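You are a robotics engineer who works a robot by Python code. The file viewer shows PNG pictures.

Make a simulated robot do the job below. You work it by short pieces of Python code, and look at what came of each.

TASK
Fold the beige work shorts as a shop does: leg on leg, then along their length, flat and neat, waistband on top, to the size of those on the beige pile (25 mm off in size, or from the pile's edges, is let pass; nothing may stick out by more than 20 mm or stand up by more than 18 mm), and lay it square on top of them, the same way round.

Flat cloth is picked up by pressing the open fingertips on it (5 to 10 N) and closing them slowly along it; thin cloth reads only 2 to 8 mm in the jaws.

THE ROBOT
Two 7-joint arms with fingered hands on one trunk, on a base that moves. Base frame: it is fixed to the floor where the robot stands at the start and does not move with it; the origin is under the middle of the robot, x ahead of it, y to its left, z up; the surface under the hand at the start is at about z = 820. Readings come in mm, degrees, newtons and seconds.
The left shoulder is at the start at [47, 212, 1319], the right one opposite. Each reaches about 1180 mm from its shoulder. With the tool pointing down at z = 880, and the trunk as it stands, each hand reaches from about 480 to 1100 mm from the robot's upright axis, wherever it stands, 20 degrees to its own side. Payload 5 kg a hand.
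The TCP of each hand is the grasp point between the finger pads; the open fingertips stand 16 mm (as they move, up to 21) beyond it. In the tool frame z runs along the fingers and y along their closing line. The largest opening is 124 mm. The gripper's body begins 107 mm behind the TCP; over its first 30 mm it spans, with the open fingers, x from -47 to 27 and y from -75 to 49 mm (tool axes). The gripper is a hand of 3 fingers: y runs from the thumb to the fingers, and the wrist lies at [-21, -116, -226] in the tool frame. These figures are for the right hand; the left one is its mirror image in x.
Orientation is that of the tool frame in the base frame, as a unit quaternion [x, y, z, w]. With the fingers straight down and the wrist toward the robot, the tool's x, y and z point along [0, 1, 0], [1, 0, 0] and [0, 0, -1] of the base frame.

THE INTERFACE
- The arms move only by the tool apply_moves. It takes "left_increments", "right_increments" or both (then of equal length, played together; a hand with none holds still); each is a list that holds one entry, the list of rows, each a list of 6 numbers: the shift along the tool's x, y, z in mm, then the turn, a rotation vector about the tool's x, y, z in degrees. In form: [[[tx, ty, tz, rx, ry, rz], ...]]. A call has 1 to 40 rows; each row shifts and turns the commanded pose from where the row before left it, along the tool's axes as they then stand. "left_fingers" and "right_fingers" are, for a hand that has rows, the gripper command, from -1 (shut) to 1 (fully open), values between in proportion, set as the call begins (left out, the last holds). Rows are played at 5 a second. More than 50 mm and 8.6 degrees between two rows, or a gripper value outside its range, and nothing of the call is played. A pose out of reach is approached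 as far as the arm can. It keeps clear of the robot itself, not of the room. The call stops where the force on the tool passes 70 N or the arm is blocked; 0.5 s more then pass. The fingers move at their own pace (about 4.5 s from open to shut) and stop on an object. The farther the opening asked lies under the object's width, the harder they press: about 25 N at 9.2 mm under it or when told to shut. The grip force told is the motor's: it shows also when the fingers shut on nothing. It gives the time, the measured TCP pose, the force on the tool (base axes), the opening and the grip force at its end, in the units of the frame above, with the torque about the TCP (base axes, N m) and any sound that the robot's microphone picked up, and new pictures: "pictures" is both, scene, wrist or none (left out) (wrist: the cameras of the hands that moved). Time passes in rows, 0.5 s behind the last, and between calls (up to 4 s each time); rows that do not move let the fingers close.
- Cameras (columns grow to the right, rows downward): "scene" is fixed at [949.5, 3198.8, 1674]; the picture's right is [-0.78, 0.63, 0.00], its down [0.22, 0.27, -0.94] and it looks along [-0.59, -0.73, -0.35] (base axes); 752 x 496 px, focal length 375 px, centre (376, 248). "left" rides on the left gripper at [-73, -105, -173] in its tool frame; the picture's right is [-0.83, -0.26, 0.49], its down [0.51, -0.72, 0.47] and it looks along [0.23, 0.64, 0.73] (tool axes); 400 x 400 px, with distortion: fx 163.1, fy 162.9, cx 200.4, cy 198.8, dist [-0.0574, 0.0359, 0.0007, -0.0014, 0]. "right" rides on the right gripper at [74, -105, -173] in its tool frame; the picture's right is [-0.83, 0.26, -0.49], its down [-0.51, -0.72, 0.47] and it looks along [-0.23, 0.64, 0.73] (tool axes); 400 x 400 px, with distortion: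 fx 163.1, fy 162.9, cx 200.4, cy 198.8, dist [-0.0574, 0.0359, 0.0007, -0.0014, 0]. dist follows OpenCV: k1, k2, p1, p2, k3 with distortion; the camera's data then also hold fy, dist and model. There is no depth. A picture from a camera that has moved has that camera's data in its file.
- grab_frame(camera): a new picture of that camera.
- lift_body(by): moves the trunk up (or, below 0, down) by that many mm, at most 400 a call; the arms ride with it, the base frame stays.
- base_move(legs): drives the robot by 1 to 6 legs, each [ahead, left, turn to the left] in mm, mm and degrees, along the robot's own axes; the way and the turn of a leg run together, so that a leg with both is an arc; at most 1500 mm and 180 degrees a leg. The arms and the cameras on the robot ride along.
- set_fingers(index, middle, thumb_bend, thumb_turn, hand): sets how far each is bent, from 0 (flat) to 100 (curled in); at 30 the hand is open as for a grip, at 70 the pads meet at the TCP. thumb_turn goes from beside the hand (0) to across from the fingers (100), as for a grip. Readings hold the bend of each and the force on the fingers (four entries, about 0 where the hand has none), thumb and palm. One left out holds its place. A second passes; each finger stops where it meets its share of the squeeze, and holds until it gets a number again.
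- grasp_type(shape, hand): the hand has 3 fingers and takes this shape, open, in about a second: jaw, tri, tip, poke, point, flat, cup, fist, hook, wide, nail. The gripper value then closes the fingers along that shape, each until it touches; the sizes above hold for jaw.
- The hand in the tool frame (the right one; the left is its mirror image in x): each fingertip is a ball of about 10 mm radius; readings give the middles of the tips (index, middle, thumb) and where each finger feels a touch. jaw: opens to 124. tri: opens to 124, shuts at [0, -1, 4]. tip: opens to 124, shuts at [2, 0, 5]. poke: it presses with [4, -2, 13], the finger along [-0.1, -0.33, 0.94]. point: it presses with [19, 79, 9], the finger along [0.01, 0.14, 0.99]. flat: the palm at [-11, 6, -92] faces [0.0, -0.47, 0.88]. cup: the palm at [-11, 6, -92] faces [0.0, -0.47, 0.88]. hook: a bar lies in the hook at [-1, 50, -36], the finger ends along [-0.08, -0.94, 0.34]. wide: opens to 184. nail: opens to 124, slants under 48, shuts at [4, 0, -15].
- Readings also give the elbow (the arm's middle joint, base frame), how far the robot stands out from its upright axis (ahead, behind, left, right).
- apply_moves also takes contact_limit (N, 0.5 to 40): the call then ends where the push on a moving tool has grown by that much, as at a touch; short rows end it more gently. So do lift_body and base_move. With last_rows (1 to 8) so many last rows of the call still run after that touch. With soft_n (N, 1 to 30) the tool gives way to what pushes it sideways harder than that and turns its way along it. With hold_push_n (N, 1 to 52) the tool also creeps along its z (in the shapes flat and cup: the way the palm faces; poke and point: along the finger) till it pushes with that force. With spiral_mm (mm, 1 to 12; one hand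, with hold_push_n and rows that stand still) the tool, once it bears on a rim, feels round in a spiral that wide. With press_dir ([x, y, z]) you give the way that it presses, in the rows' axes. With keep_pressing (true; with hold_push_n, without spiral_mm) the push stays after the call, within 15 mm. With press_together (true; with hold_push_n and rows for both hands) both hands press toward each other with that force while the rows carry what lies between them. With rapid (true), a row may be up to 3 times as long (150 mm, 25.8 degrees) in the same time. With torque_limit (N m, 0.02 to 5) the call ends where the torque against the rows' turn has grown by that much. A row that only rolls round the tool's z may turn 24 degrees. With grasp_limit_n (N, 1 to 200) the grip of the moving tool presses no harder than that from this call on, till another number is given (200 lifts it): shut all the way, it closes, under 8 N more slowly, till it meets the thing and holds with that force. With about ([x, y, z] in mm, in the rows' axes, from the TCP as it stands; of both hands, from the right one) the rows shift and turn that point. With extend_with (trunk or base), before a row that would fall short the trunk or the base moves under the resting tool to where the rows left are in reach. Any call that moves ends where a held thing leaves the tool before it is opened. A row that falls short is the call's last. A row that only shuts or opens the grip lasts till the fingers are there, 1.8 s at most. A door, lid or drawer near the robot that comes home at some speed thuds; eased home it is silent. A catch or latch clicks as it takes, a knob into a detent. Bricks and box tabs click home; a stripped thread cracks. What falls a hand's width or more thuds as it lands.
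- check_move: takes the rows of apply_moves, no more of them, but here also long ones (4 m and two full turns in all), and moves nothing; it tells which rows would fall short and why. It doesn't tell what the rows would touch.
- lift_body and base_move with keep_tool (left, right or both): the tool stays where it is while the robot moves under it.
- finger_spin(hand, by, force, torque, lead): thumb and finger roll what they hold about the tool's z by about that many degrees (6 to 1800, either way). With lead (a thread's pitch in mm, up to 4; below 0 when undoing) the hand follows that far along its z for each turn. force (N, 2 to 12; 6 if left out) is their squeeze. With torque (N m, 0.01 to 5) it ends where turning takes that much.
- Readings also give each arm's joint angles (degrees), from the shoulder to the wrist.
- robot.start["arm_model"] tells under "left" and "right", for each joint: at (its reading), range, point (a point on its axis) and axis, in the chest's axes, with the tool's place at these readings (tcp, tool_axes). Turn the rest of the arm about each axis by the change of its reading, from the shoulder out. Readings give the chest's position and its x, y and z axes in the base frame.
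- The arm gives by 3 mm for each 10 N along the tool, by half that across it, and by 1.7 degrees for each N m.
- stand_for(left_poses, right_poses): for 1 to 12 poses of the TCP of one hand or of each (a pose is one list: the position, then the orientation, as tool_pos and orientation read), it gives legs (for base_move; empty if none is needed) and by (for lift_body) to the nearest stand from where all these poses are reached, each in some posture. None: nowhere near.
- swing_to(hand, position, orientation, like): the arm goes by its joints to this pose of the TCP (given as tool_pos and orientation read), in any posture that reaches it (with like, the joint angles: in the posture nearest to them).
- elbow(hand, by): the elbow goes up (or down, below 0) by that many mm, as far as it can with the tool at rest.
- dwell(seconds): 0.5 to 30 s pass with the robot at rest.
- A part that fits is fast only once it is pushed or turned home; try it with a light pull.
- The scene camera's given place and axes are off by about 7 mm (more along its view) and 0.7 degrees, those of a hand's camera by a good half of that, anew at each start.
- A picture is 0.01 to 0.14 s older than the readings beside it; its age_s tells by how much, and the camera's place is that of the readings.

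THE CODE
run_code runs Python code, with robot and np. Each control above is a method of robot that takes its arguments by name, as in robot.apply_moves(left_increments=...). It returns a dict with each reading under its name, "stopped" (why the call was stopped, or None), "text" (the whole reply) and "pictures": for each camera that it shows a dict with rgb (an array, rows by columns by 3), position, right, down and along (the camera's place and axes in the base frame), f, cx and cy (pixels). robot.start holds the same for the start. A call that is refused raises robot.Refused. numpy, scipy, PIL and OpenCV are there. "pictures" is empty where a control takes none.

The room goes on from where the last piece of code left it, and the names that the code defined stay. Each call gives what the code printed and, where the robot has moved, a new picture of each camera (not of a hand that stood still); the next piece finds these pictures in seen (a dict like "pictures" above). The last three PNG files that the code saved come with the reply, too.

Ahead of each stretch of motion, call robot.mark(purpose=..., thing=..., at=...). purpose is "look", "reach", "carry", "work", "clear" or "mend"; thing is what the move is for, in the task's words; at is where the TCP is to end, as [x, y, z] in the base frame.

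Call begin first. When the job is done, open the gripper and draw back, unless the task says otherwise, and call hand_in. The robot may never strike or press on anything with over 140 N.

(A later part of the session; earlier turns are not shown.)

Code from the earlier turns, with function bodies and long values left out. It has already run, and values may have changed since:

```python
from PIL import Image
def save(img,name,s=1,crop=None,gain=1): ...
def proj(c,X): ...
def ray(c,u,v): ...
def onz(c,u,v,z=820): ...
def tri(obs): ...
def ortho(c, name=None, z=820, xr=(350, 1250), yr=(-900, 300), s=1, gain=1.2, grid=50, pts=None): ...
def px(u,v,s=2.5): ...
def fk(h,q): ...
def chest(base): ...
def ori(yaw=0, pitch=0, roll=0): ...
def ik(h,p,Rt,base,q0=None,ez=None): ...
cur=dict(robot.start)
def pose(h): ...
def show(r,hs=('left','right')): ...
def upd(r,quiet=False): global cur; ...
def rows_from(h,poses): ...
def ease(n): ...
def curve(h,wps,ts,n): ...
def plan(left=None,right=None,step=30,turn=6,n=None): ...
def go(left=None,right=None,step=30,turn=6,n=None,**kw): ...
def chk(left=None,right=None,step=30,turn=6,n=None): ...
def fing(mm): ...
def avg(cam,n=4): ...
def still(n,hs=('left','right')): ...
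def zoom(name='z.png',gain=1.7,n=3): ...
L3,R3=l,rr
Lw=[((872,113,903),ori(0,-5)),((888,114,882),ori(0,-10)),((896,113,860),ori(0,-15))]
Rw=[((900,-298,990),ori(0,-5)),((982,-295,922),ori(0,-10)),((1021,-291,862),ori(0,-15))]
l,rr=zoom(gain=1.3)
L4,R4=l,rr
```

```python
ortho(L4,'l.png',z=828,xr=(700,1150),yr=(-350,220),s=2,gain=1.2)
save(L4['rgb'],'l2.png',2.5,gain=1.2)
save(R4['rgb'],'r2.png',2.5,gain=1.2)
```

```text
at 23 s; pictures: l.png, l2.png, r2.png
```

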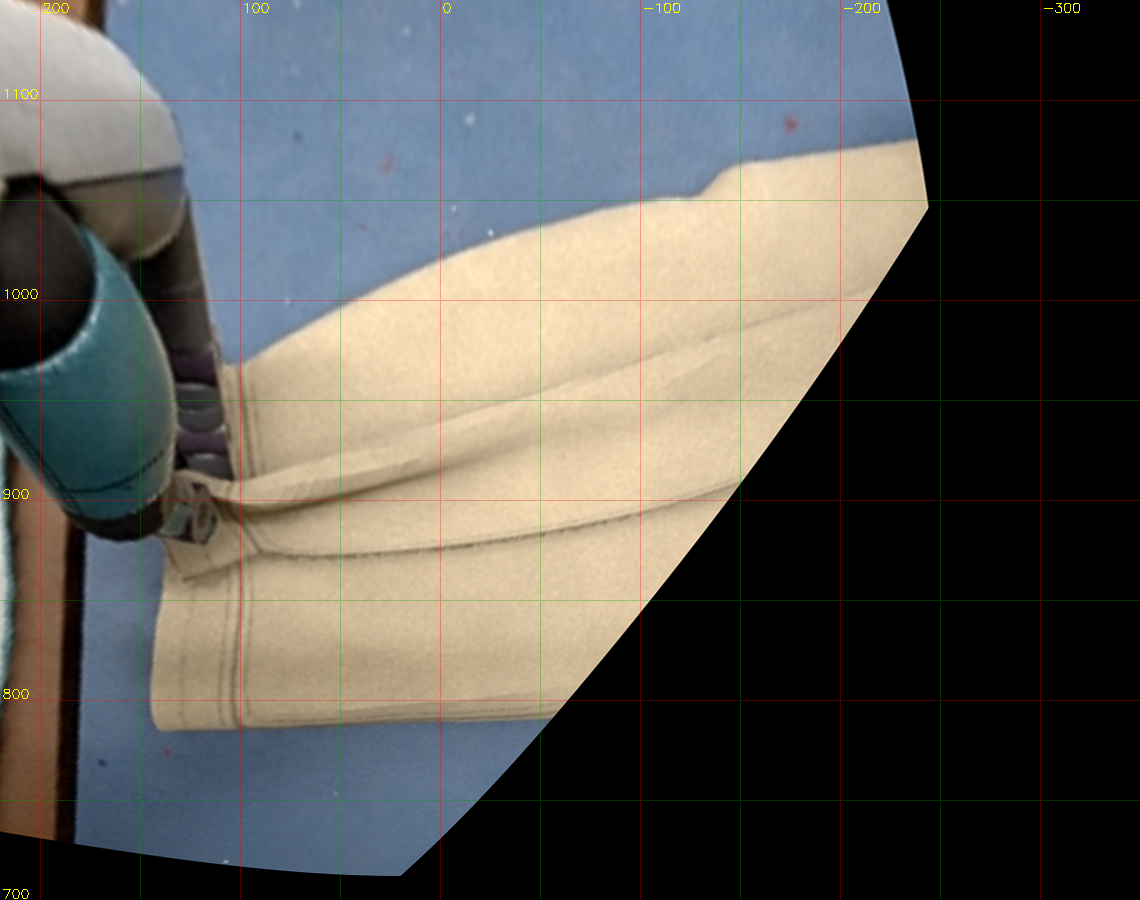

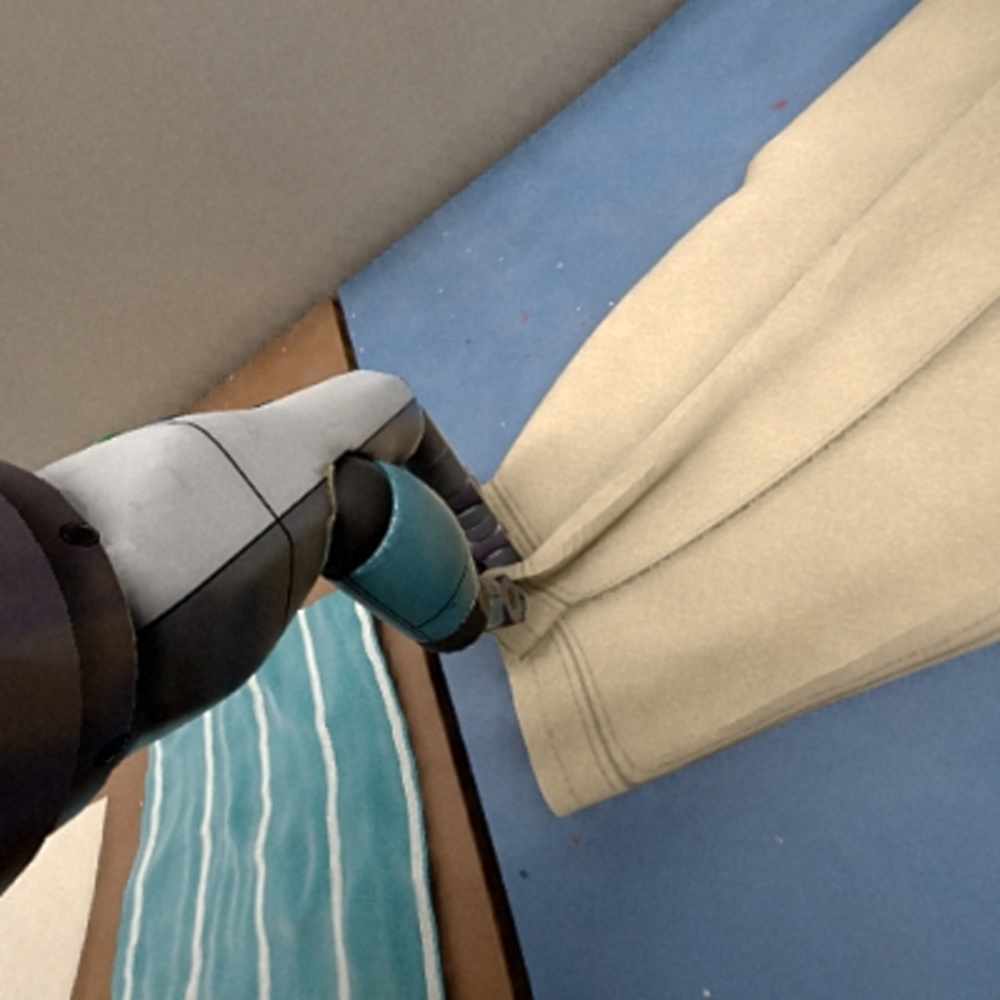

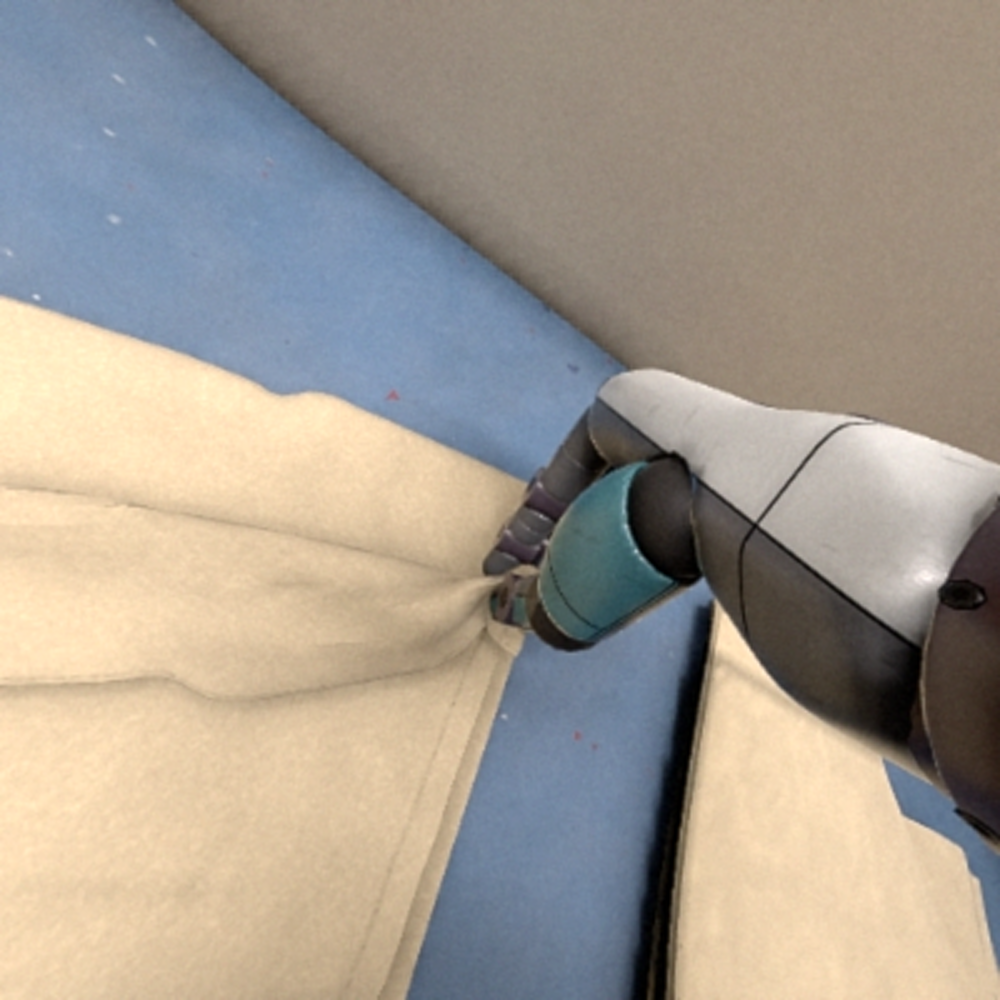

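```python
save(R3['rgb'],'a.png',9,(210,220,320,325),gain=1.0)
save(R4['rgb'],'b.png',6,(250,230,400,400),gain=1.0)
print(R3['position'],R4['position'])
ims=[ortho(c,None,z=z,xr=(780,1160),yr=(-820,-420),s=1.4,gain=1.0) for z in (840,852) for c in (R3,R4)]
Image.fromarray(np.vstack([np.hstack(ims[:2]),np.hstack(ims[2:])])).save('c.png')
```

```text
[ 685.2 -226.7 1194.3] [ 964.5 -218.  1056.7]
at 23 s; pictures: a.png, b.png, c.png
```

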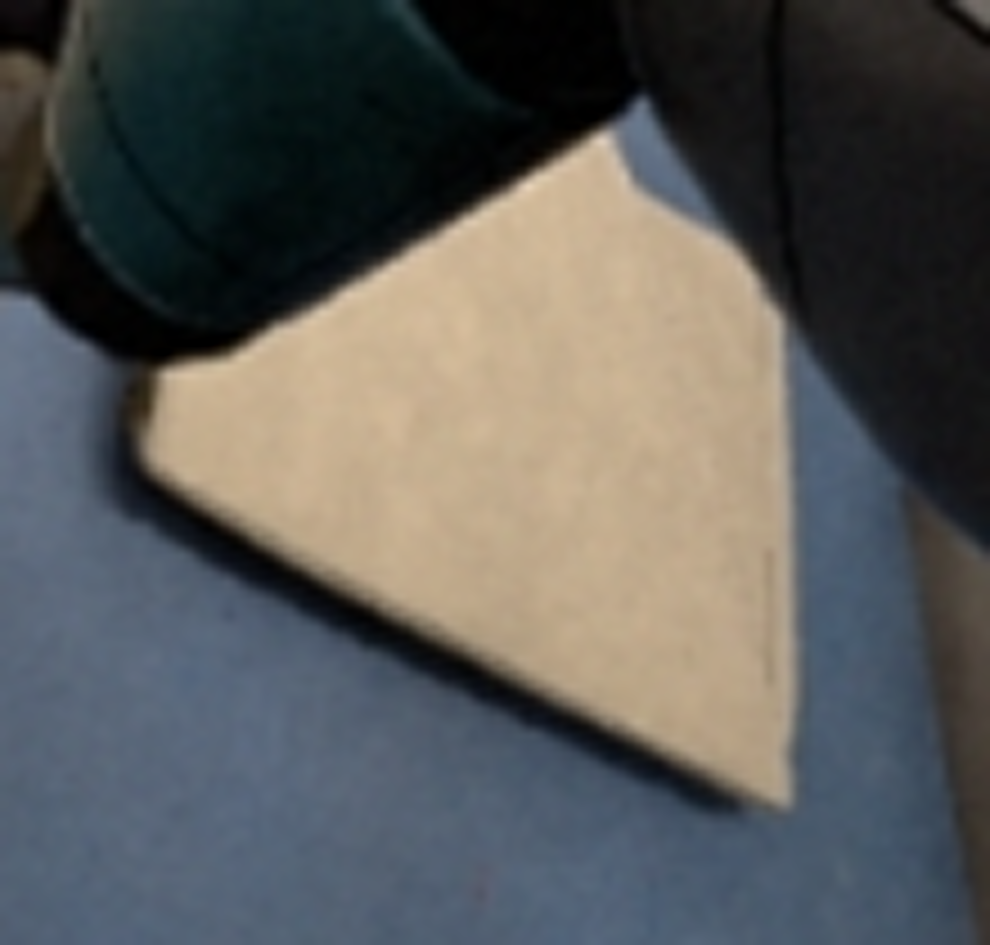

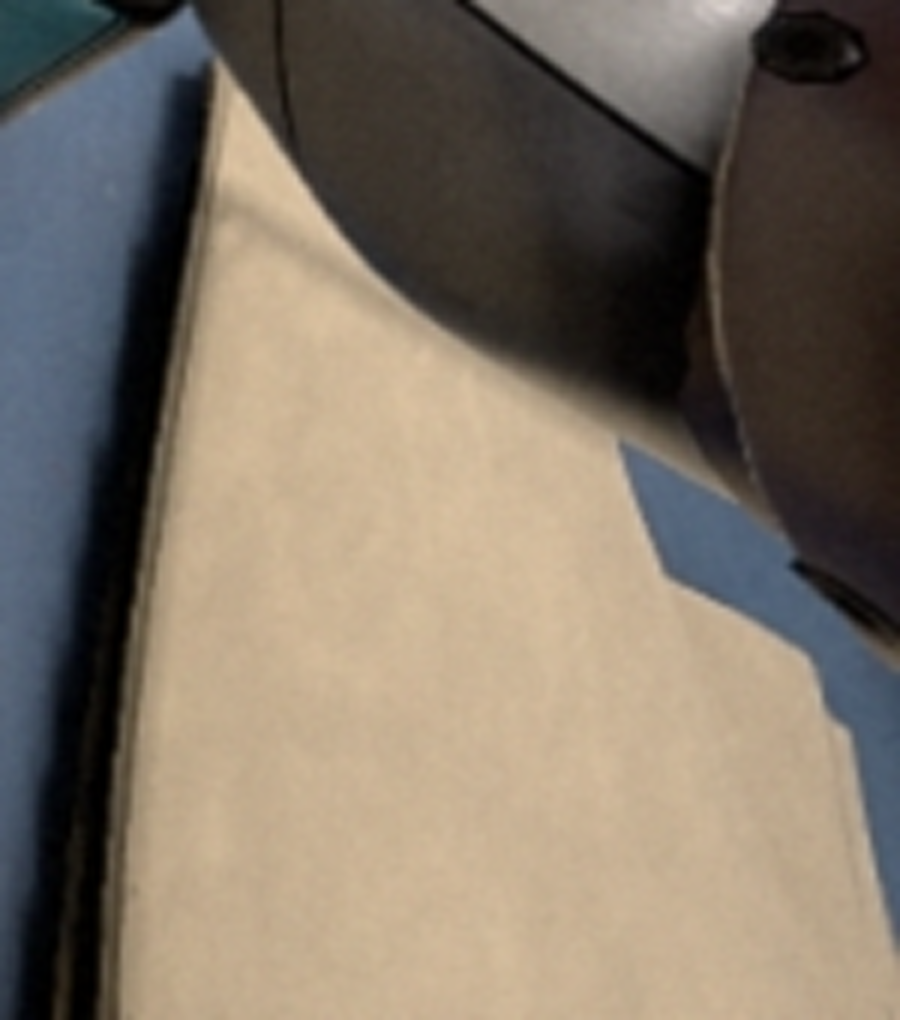

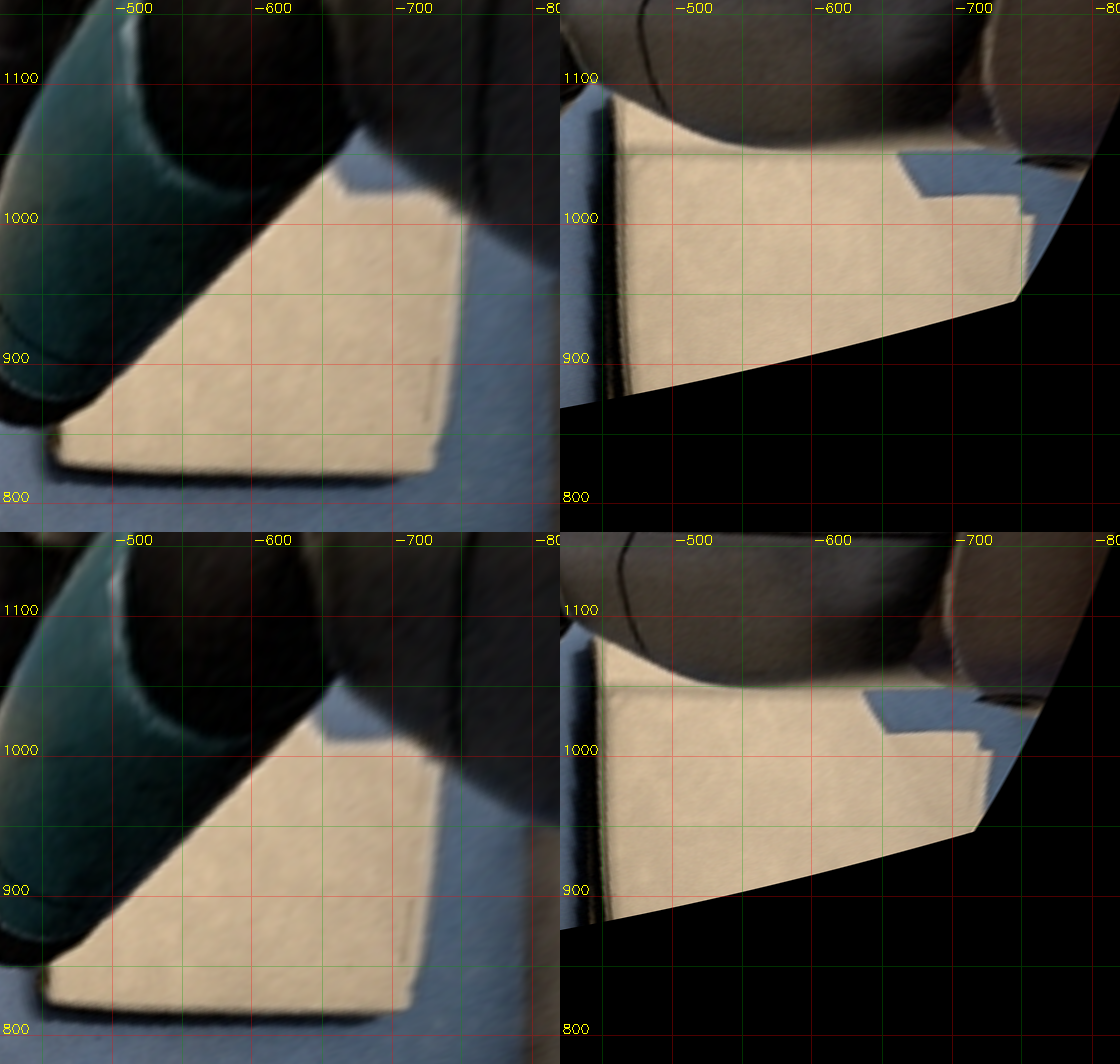

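```python
robot.mark(purpose='mend',thing='fold of the shorts: bring it back onto the centre seam',at=[988,-299,858])
Lw=[((850,110,900),ori(0,-8)),((776,109,930),ori())]
Rw=[((925,-295,975),ori(0,-8)),((773,-298,1040),ori())]
go(Lw,Rw,step=28)
Lw=[((830,109,912),ori()),((862,108,885),ori()),((877,108,858),ori())]
Rw=[((870,-299,1015),ori()),((950,-299,945),ori()),((989,-299,860),ori())]
robot.mark(purpose='work',thing='fold the shorts leg on leg',at=[989,-299,860])
go(Lw,Rw,step=22)
L5,R5=zoom(gain=1.2)
ortho(L5,'l.png',z=828,xr=(700,1150),yr=(-380,220),s=2,gain=1.2)
ortho(R5,'r.png',z=828,xr=(700,1150),yr=(-380,220),s=2,gain=1.2);
```

```text
t 26.2 stopped None base [149.7, -2.3, -0.1] out [680.0, 260.0, 540.0, 610.0]
  left [775.6, 110.1, 930.3] F [0.2, -0.6, -0.3] open 0.0 grip 25.3 ff [0.0, 0.1, 0.1, 0.0, 0.0, 0.1] elb [414.0, 444.0, 958.8] q [45.9, 31.5, -37.1, 123.8, 18.1, -95.4, 46.1]
  right [772.3, -297.9, 1040.4] F [-0.2, 0.5, -0.5] open 0.0 grip 24.8 ff [0.0, 0.0, 0.1, 0.0, 0.0, 0.0] elb [371.1, -512.9, 989.1] q [41.0, 39.6, -8.6, 127.2, 35.2, -100.3, 29.2]
t 29.7 stopped None base [149.8, -2.3, -0.1] out [900.0, 260.0, 500.0, 510.0]
  left [877.4, 108.5, 857.3] F [0.2, -0.6, 0.2] open 0.0 grip 25.0 ff [0.0, 0.1, 0.0, 0.0, 0.1, 0.0] elb [443.0, 409.9, 957.9] q [49.3, 27.2, -39.0, 105.0, 16.7, -82.5, 41.5]
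  right [989.2, -298.2, 859.4] F [0.0, 0.3, 0.1] open 0.0 grip 25.3 ff [0.0, 0.1, 0.1, 0.0, 0.1, 0.1] elb [457.1, -423.9, 976.0] q [51.5, 27.9, -20.6, 85.6, 25.7, -72.5, 16.7]
at 30 s; pictures: scene, right, left, z.png, l.png, r.png
```

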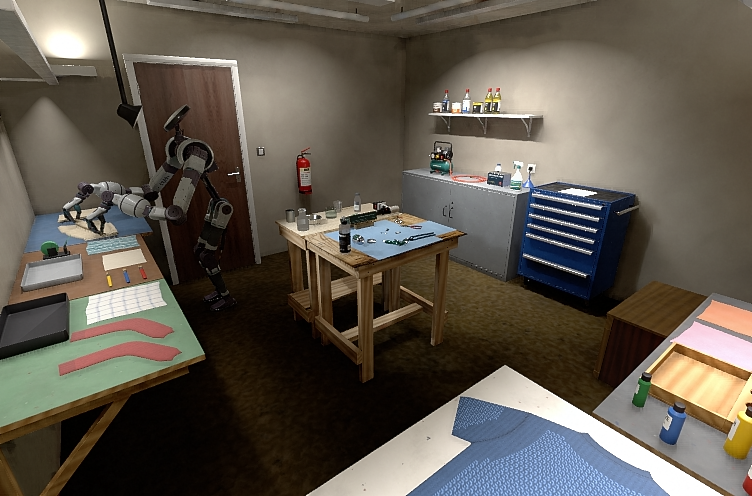

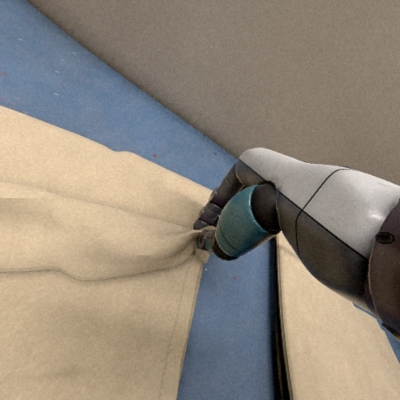

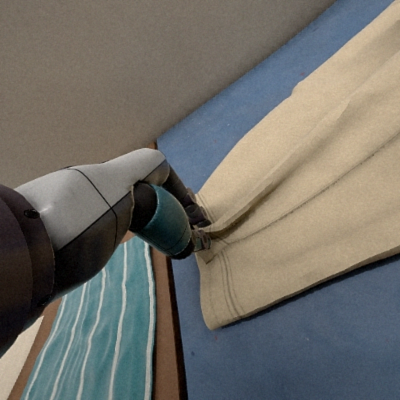

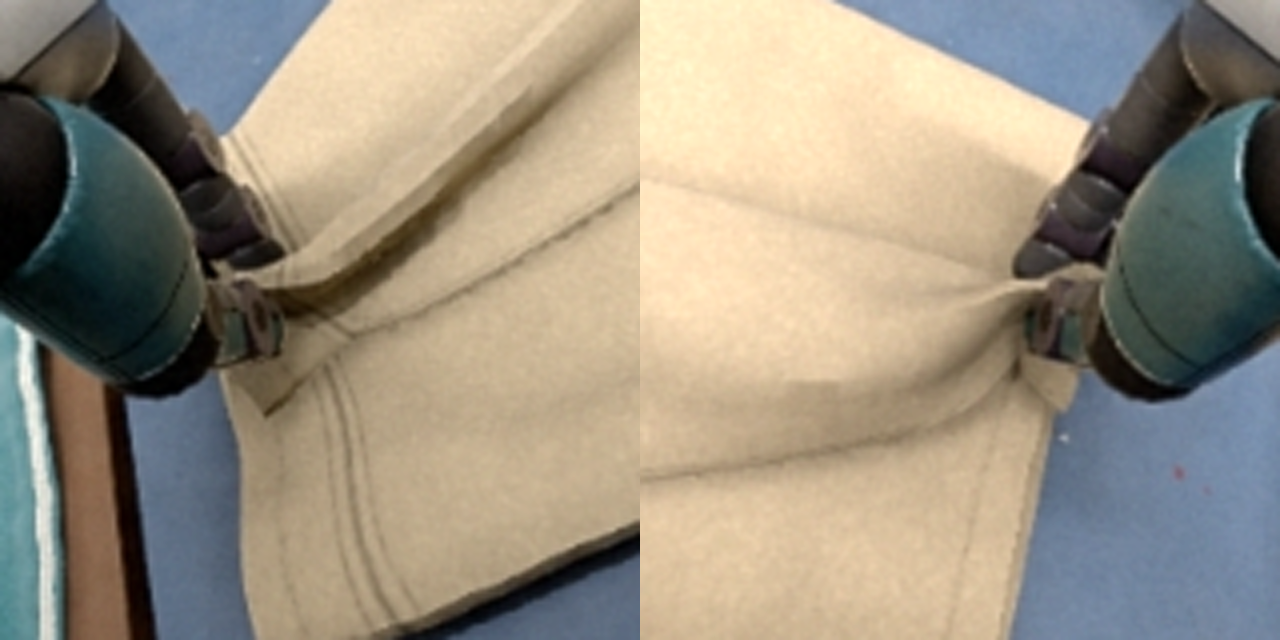

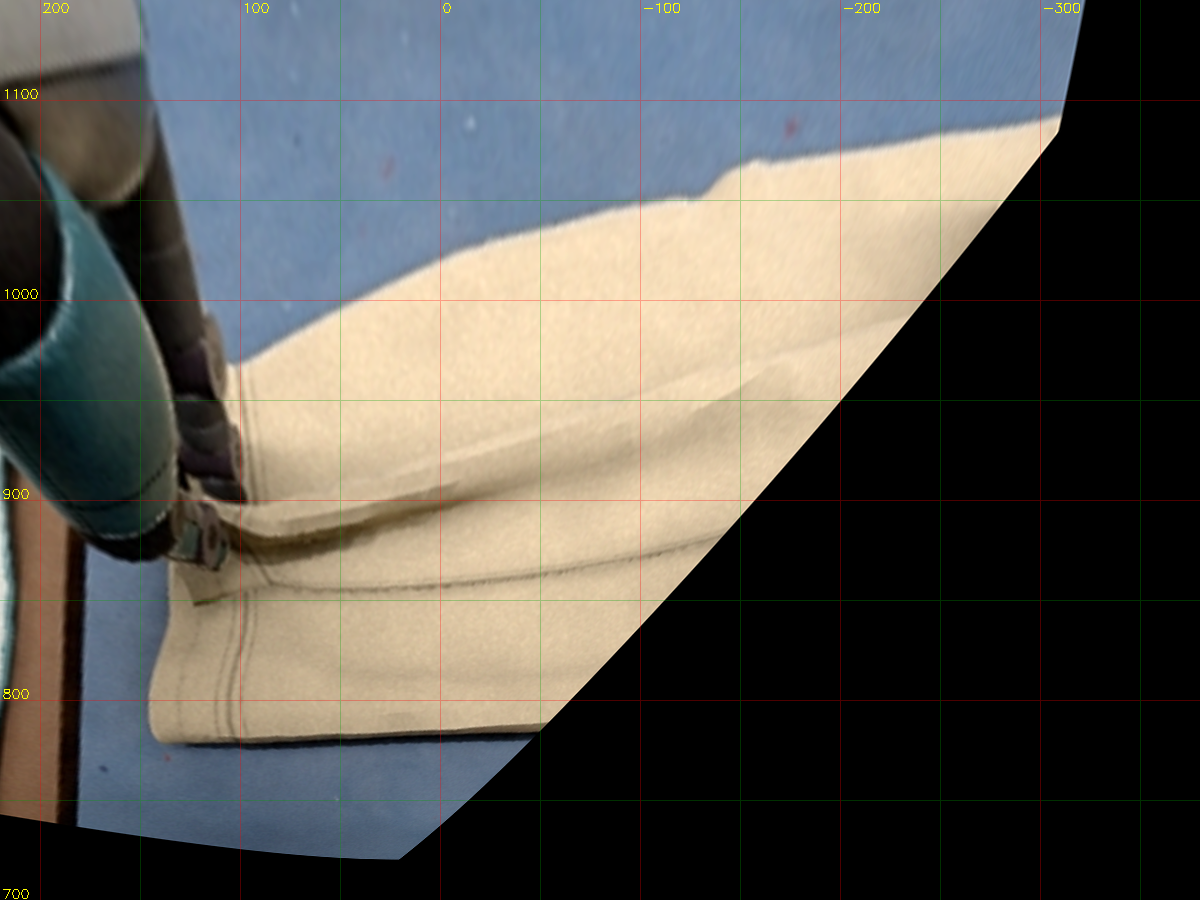

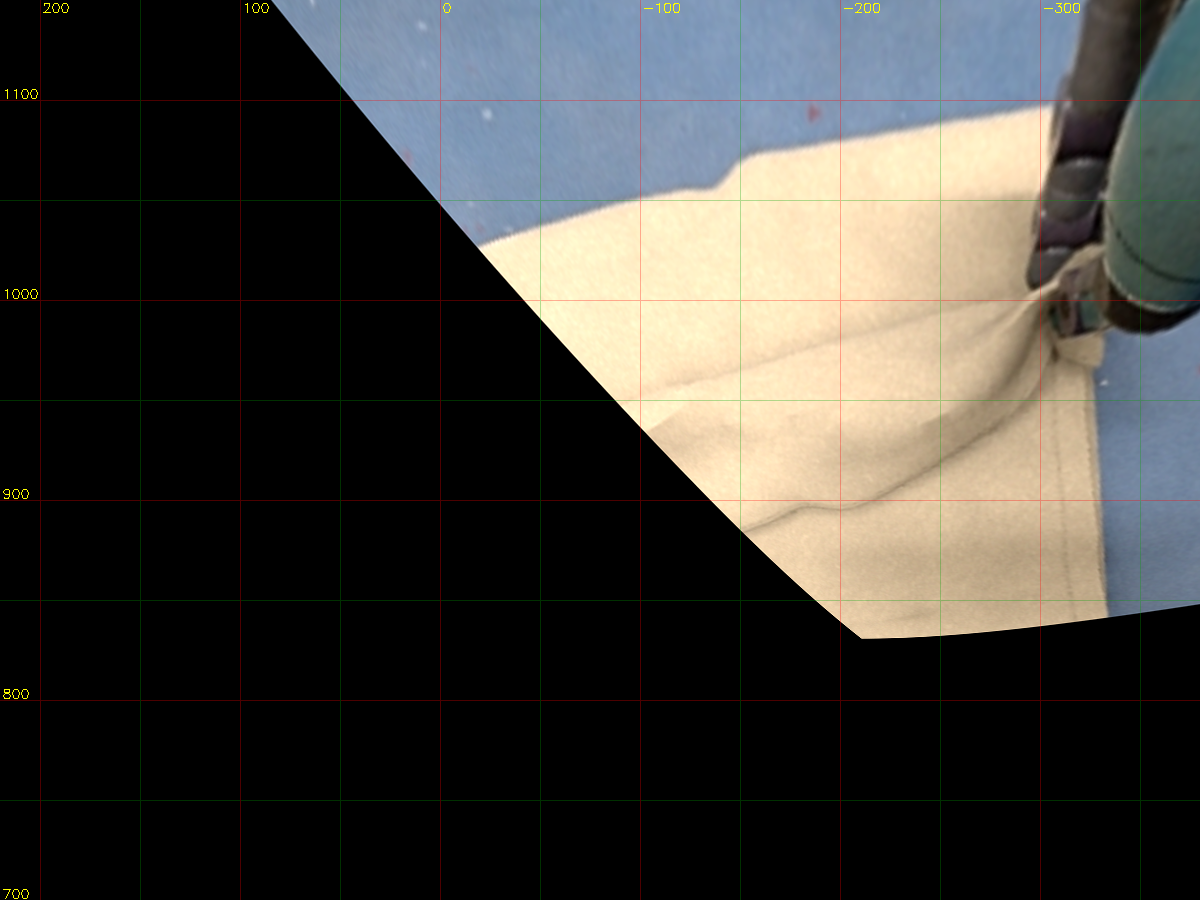

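```python
def tip(h,i):
    p,Rm=pose(h); return p+Rm@np.array(cur[h+'_fingertips'][i])
def tcp_for(h,i,X,Rm): return np.array(X,float)-Rm@np.array(cur[h+'_fingertips'][i])
print(tip('left',2),tip('right',2))
robot.mark(purpose='work',thing='lay the edge of the top leg down and stroke it flat',at=[990,-299,848])
o=ori(0,15); DN=list(o.T@np.array([0,0,-1.]))
go([(tcp_for('left',2,(865,110,846),o),o)],[(tcp_for('right',2,(981,-301,846),o),o)],turn=3.5)
r=upd(robot.apply_moves(**still(7),hold_push_n=1.5,press_dir=DN))
print(tip('left',2),tip('right',2),r['left_bend'],r['right_bend'])
upd(robot.set_fingers(index=45,middle=45,hand='left'),True)
r=upd(robot.set_fingers(index=45,middle=45,hand='right'))
print(tip('left',2),tip('right',2),r['left_bend'],r['right_bend'],r['left_fingertips'],r['right_fingertips'])
L6,R6=zoom(gain=1.2)
```

```text
[860.19051957 109.8486697  852.6486697 ] [ 978.1128913  -304.21905572  856.49019091]
t 31.3 stopped None base [149.8, -2.3, -0.1] out [890.0, 260.0, 520.0, 520.0]
  left [879.9, 108.4, 855.0] F [-0.2, -0.7, 0.4] open 0.0 grip 25.3 ff [0.0, 0.0, 0.0, 0.1, 0.0, 0.0] elb [397.1, 425.8, 940.0] q [42.9, 29.4, -40.3, 109.8, 1.5, -70.4, 47.9]
  right [990.7, -295.4, 851.9] F [0.2, -0.4, 1.3] open 0.0 grip 24.8 ff [0.0, 0.1, 0.0, 0.0, 0.1, 0.1] elb [402.0, -429.0, 944.0] q [42.8, 28.3, -18.2, 91.9, 17.8, -56.5, 20.1]
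t 33.0 stopped None base [149.7, -2.3, -0.1] out [890.0, 260.0, 520.0, 520.0]
  left [879.5, 108.2, 853.1] F [-0.1, -0.5, 0.5] open 0.0 grip 25.9 ff [0.0, 0.0, 0.1, 0.0, 0.1, 0.0] elb [397.1, 425.8, 940.0] q [42.8, 29.4, -40.4, 109.7, 1.4, -70.2, 47.9]
  right [990.4, -295.4, 852.3] F [0.0, -0.2, 1.0] open 0.0 grip 25.8 ff [0.0, 0.0, 0.1, 0.0, 0.0, 0.1] elb [402.0, -428.9, 944.9] q [42.9, 28.4, -18.2, 91.9, 17.8, -56.6, 20.1]
[864.11641189 109.4730892  844.08088359] [ 980.47395321 -301.45998872  846.61052446] [70.0, 71.0, 67.0, 100.0] [70.0, 70.0, 69.0, 100.0]
t 35.8 stopped None base [149.7, -2.3, -0.1] out [910.0, 260.0, 520.0, 520.0]
  left [879.7, 108.2, 853.1] F [-0.3, -0.1, 0.1] open 20.2 grip 0.1 ff [0.0, 0.0, 0.1, 0.0, 0.0, 0.0] elb [397.1, 425.8, 940.0] q [42.8, 29.4, -40.4, 109.7, 1.4, -70.2, 47.9]
  right [990.6, -295.5, 852.1] F [0.1, -0.2, 0.1] open 15.0 grip 0.0 ff [0.0, 0.1, 0.0, 0.0, 0.0, 0.0] elb [402.1, -429.1, 944.0] q [42.8, 28.3, -18.2, 91.9, 17.8, -56.6, 20.1]
[893.25556926 103.82099082 865.05285826] [1003.67162069 -292.95909897  863.50379561] [45.0, 45.0, 82.0, 100.0] [48.0, 47.0, 81.0, 100.0] [[-7.3, 48.1, 5.1], [14.2, 48.1, 4.8], [-4.4, 16.2, -8.0]] [[8.2, 40.9, 7.3], [-15.5, 45.3, 5.2], [2.5, 15.6, -7.6]]
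at 36 s; pictures: scene, right, left, z.png
```

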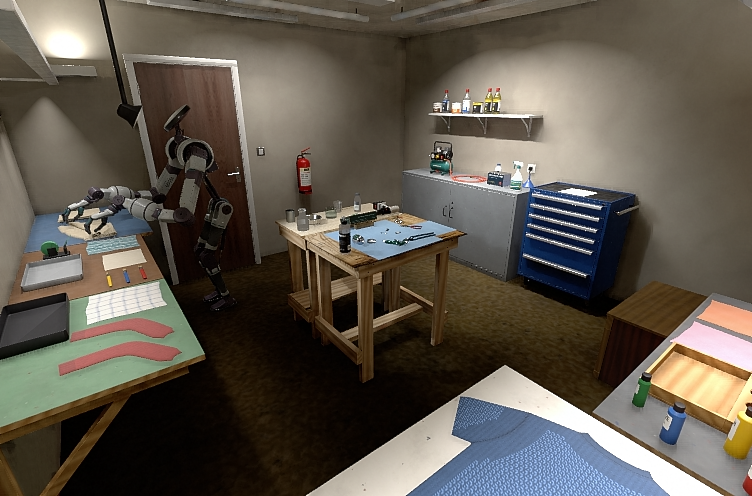

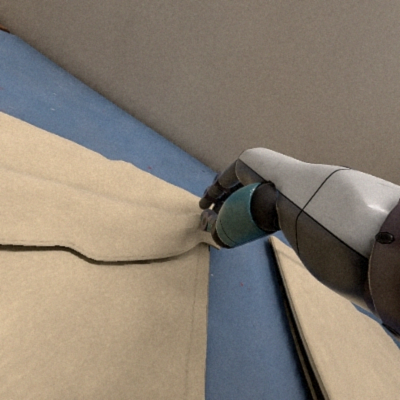

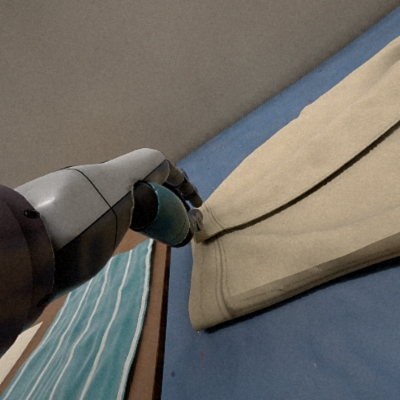

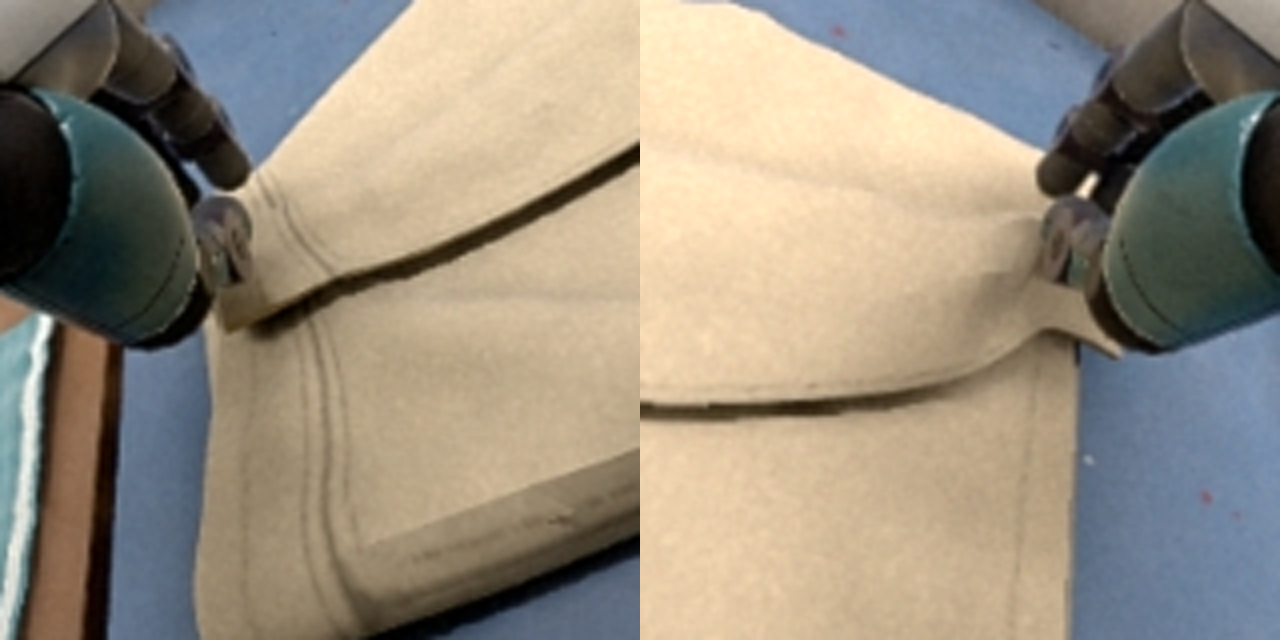

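```python
ortho(L6,'l.png',z=838,xr=(700,1150),yr=(-380,220),s=2,gain=1.2,pts=[tip('left',2)])
ortho(R6,'r.png',z=838,xr=(700,1150),yr=(-380,220),s=2,gain=1.2,pts=[tip('right',2)]);
print(L6['position'],R6['position'])
save(avg('scene',4)['rgb'],'s.png',10,(40,190,140,260))
```

```text
[734.2  33.9 992.8] [ 843.4 -223.1  992.5]
at 36 s; pictures: l.png, r.png, s.png
```

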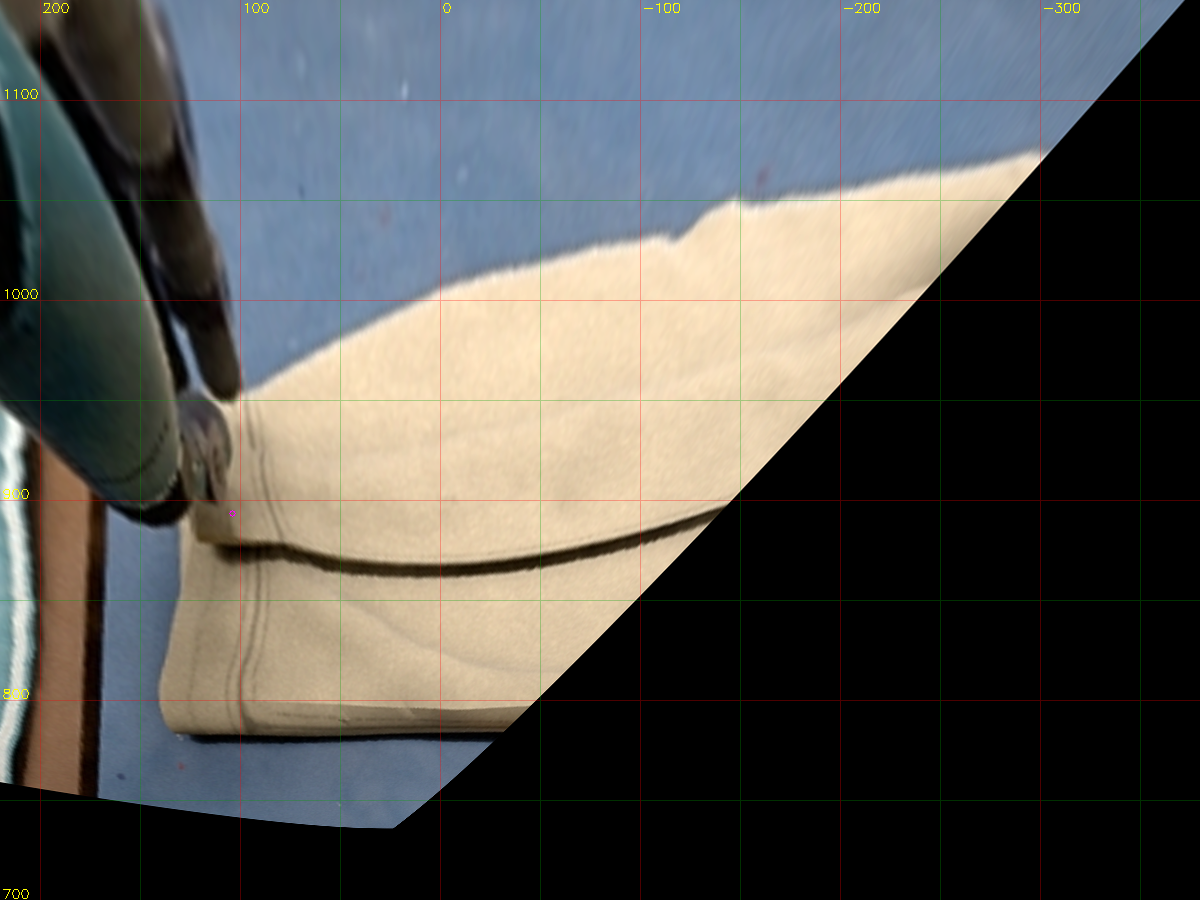

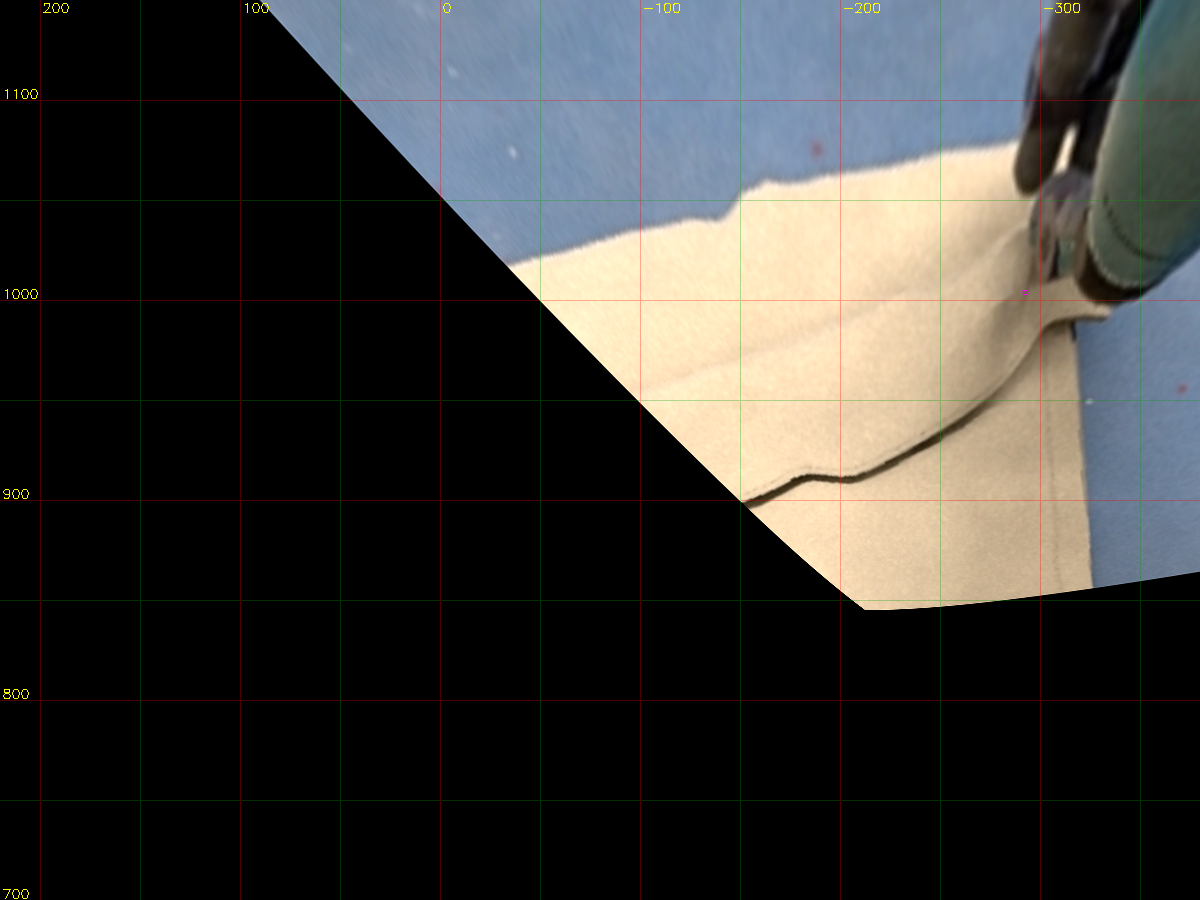

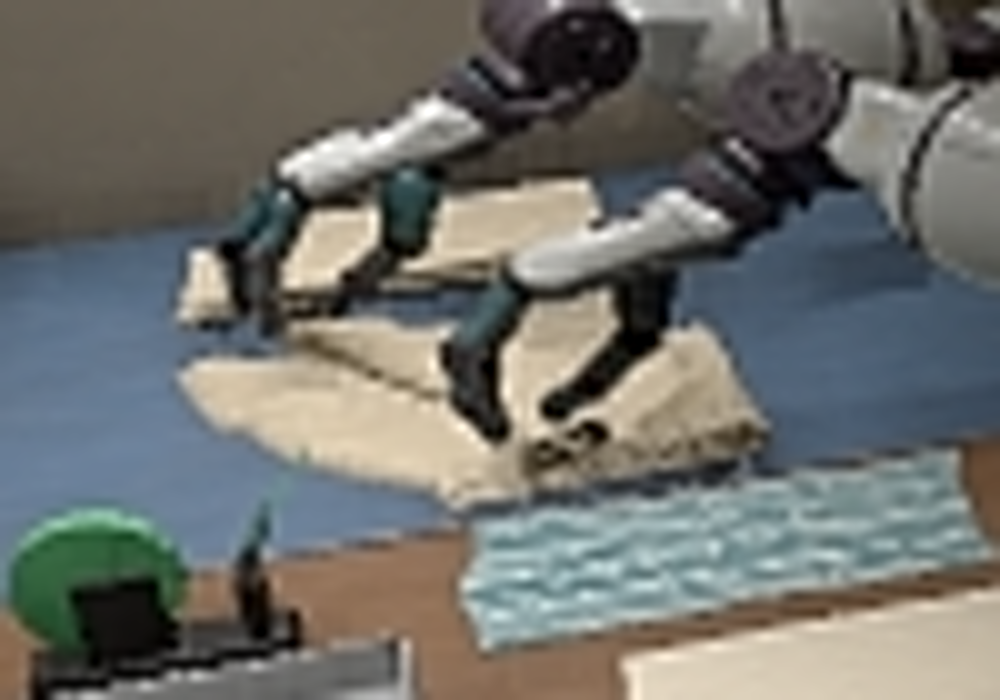

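```python
o=ori(10,20); DN=list(o.T@np.array([0,0,-1.])); TH=np.array([0,-41,3.5])
def at(X,o,t=TH): return np.array(X,float)-o@t
robot.mark(purpose='reach',thing='turned-back edge of the top leg',at=list(at((924,-211,846),o)))
pl,pr=pose('left')[0],pose('right')[0]
Lw=[(pl+[3,-8,28],ori(2,16)),(at((878,30,880),o),o),(at((878,29,850),o),o)]
Rw=[(pr+[0,8,28],ori(2,16)),(at((924,-212,880),o),o),(at((924,-211,850),o),o)]
chk(Lw,Rw,step=12)
go(Lw,Rw,step=12,left_fingers=fing(60),right_fingers=fing(60))
print(tip('left',2),tip('right',2))
r=upd(robot.apply_moves(**still(10),hold_push_n=1.5,press_dir=DN))
print(tip('left',2),tip('right',2),r['left_mean force'],r['right_mean force'])
zoom(gain=1.2);
```

```text
every row is in reach
left fingertips at the last pose, as now bent (base frame): [[962.0, 36.0, 880.0], [958.0, 58.0, 880.0], [928.0, 34.0, 881.0]]
right fingertips at the last pose, as now bent (base frame): [[1007.0, -188.0, 878.0], [1009.0, -211.0, 879.0], [973.0, -199.0, 880.0]]
t 39.2 stopped None base [149.8, -2.3, -0.1] out [880.0, 260.0, 420.0, 510.0]
  left [915.0, 35.8, 868.1] F [0.0, 0.3, 0.2] open 57.0 grip 0.0 ff [0.0, 0.0, 0.1, 0.1, 0.1, 0.1] elb [432.9, 331.9, 920.0] q [46.1, 17.6, -43.7, 103.1, -14.7, -77.1, 55.8]
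  right [961.2, -204.4, 867.4] F [0.1, -0.3, 0.0] open 58.9 grip 0.0 ff [0.0, 0.1, 0.1, 0.0, 0.0, 0.0] elb [384.0, -416.0, 928.0] q [39.9, 26.9, -21.3, 99.5, 17.9, -53.6, 17.5]
[878.44316205  29.51384265 850.45511902] [ 924.5493723  -209.80544991  850.1439112 ]
t 41.6 stopped None base [149.7, -2.3, -0.1] out [880.0, 260.0, 420.0, 500.0]
  left [914.8, 36.1, 861.9] F [-0.1, 0.1, 0.1] open 57.0 grip 0.2 ff [0.0, 0.0, 0.1, 0.1, 0.1, 0.0] elb [430.9, 332.0, 917.8] q [45.8, 17.5, -43.8, 102.7, -15.1, -76.5, 56.1]
  right [960.6, -204.0, 860.7] F [-0.1, -0.1, -0.2] open 58.9 grip 0.1 ff [0.0, 0.0, 0.0, 0.1, 0.0, 0.0] elb [382.0, -415.0, 925.9] q [39.6, 26.7, -21.4, 99.0, 17.7, -52.9, 17.4]
[878.24316205  29.81384265 844.25511902] [ 923.9493723  -209.40544991  843.4439112 ] [-0.07, 0.19, 0.07] [0.03, -0.19, 0.01]
at 42 s; pictures: scene, right, left, z.png
```

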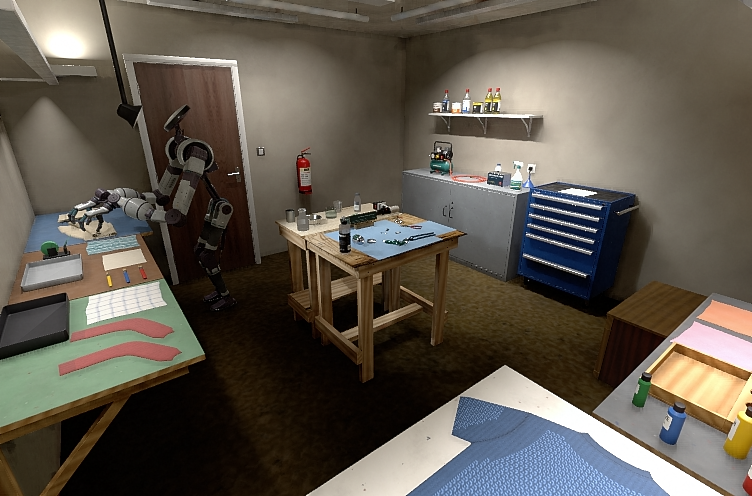

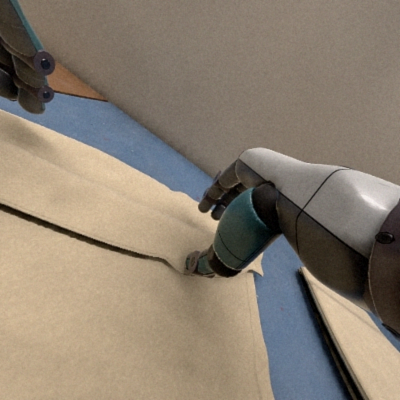

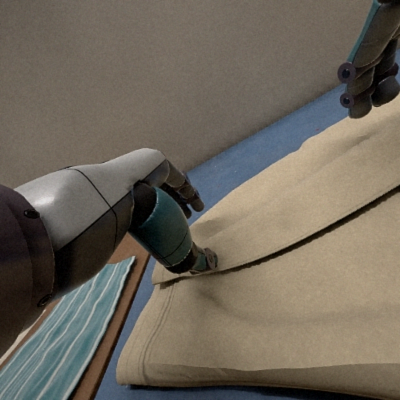

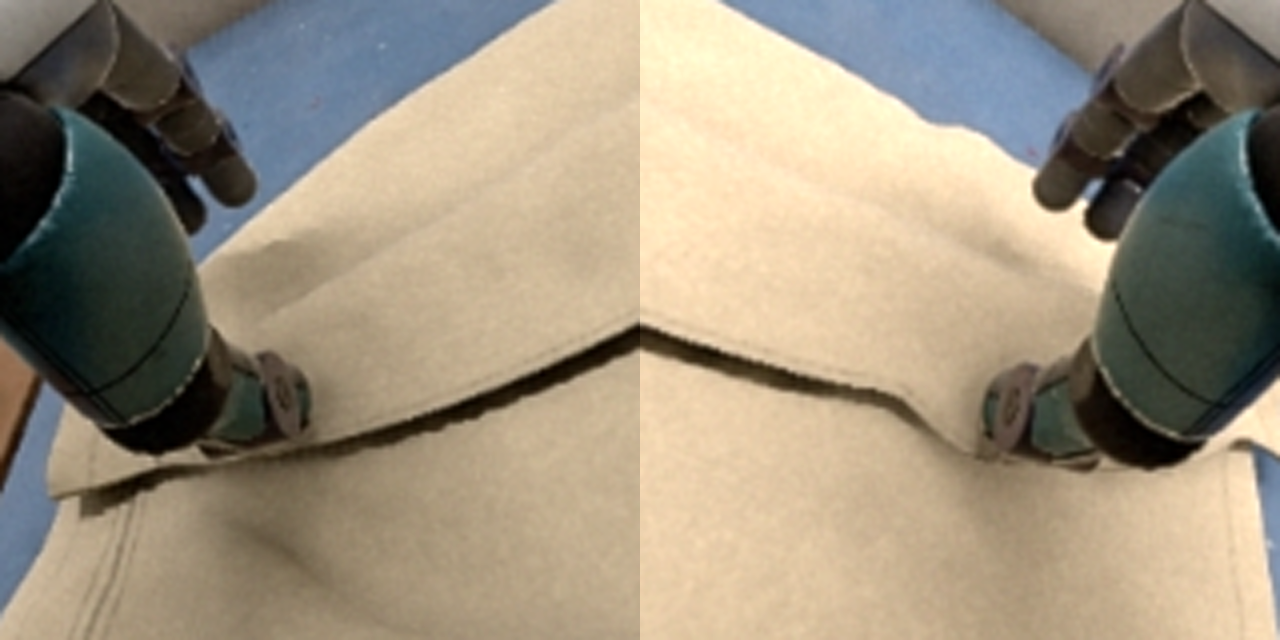

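```python
robot.mark(purpose='work',thing='stroke the turned-back edge of the top leg out flat',at=list(at((1055,-176,836),o)))
def rel_rows(h,vecs):
    p,Rm=pose(h); return [[list(map(float,np.r_[Rm.T@np.array(v,float),0,0,0])) for v in vecs]]
v=[(0,0,-2),(0,0,-2),(0,0,-1)]+[(0,0,0)]*5
r=upd(robot.apply_moves(left_increments=rel_rows('left',v),right_increments=rel_rows('right',v),hold_push_n=1.5,press_dir=DN))
print(tip('left',2),tip('right',2),r['left_mean force'],r['right_mean force'])
```

```text
t 43.4 stopped None base [149.8, -2.3, -0.1] out [880.0, 260.0, 420.0, 500.0]
  left [914.6, 36.0, 854.5] F [0.1, 0.1, 1.4] open 59.2 grip 0.1 ff [0.0, 0.0, 0.1, 0.0, 0.0, 0.0] elb [428.0, 332.2, 916.9] q [45.4, 17.5, -43.8, 102.1, -15.4, -75.8, 56.4]
  right [960.3, -204.0, 853.9] F [0.7, -0.4, 1.9] open 58.9 grip 0.1 ff [0.0, 0.1, 0.0, 0.0, 0.0, 0.1] elb [380.1, -414.0, 925.1] q [39.3, 26.6, -21.5, 98.5, 17.6, -52.3, 17.3]
[878.04316205  29.71384265 836.85511902] [ 924.84884333 -209.60304318  836.96596924] [-0.11, 0.03, 1.13] [0.23, -0.39, 1.43]
at 43 s; pictures: scene, right, left
```

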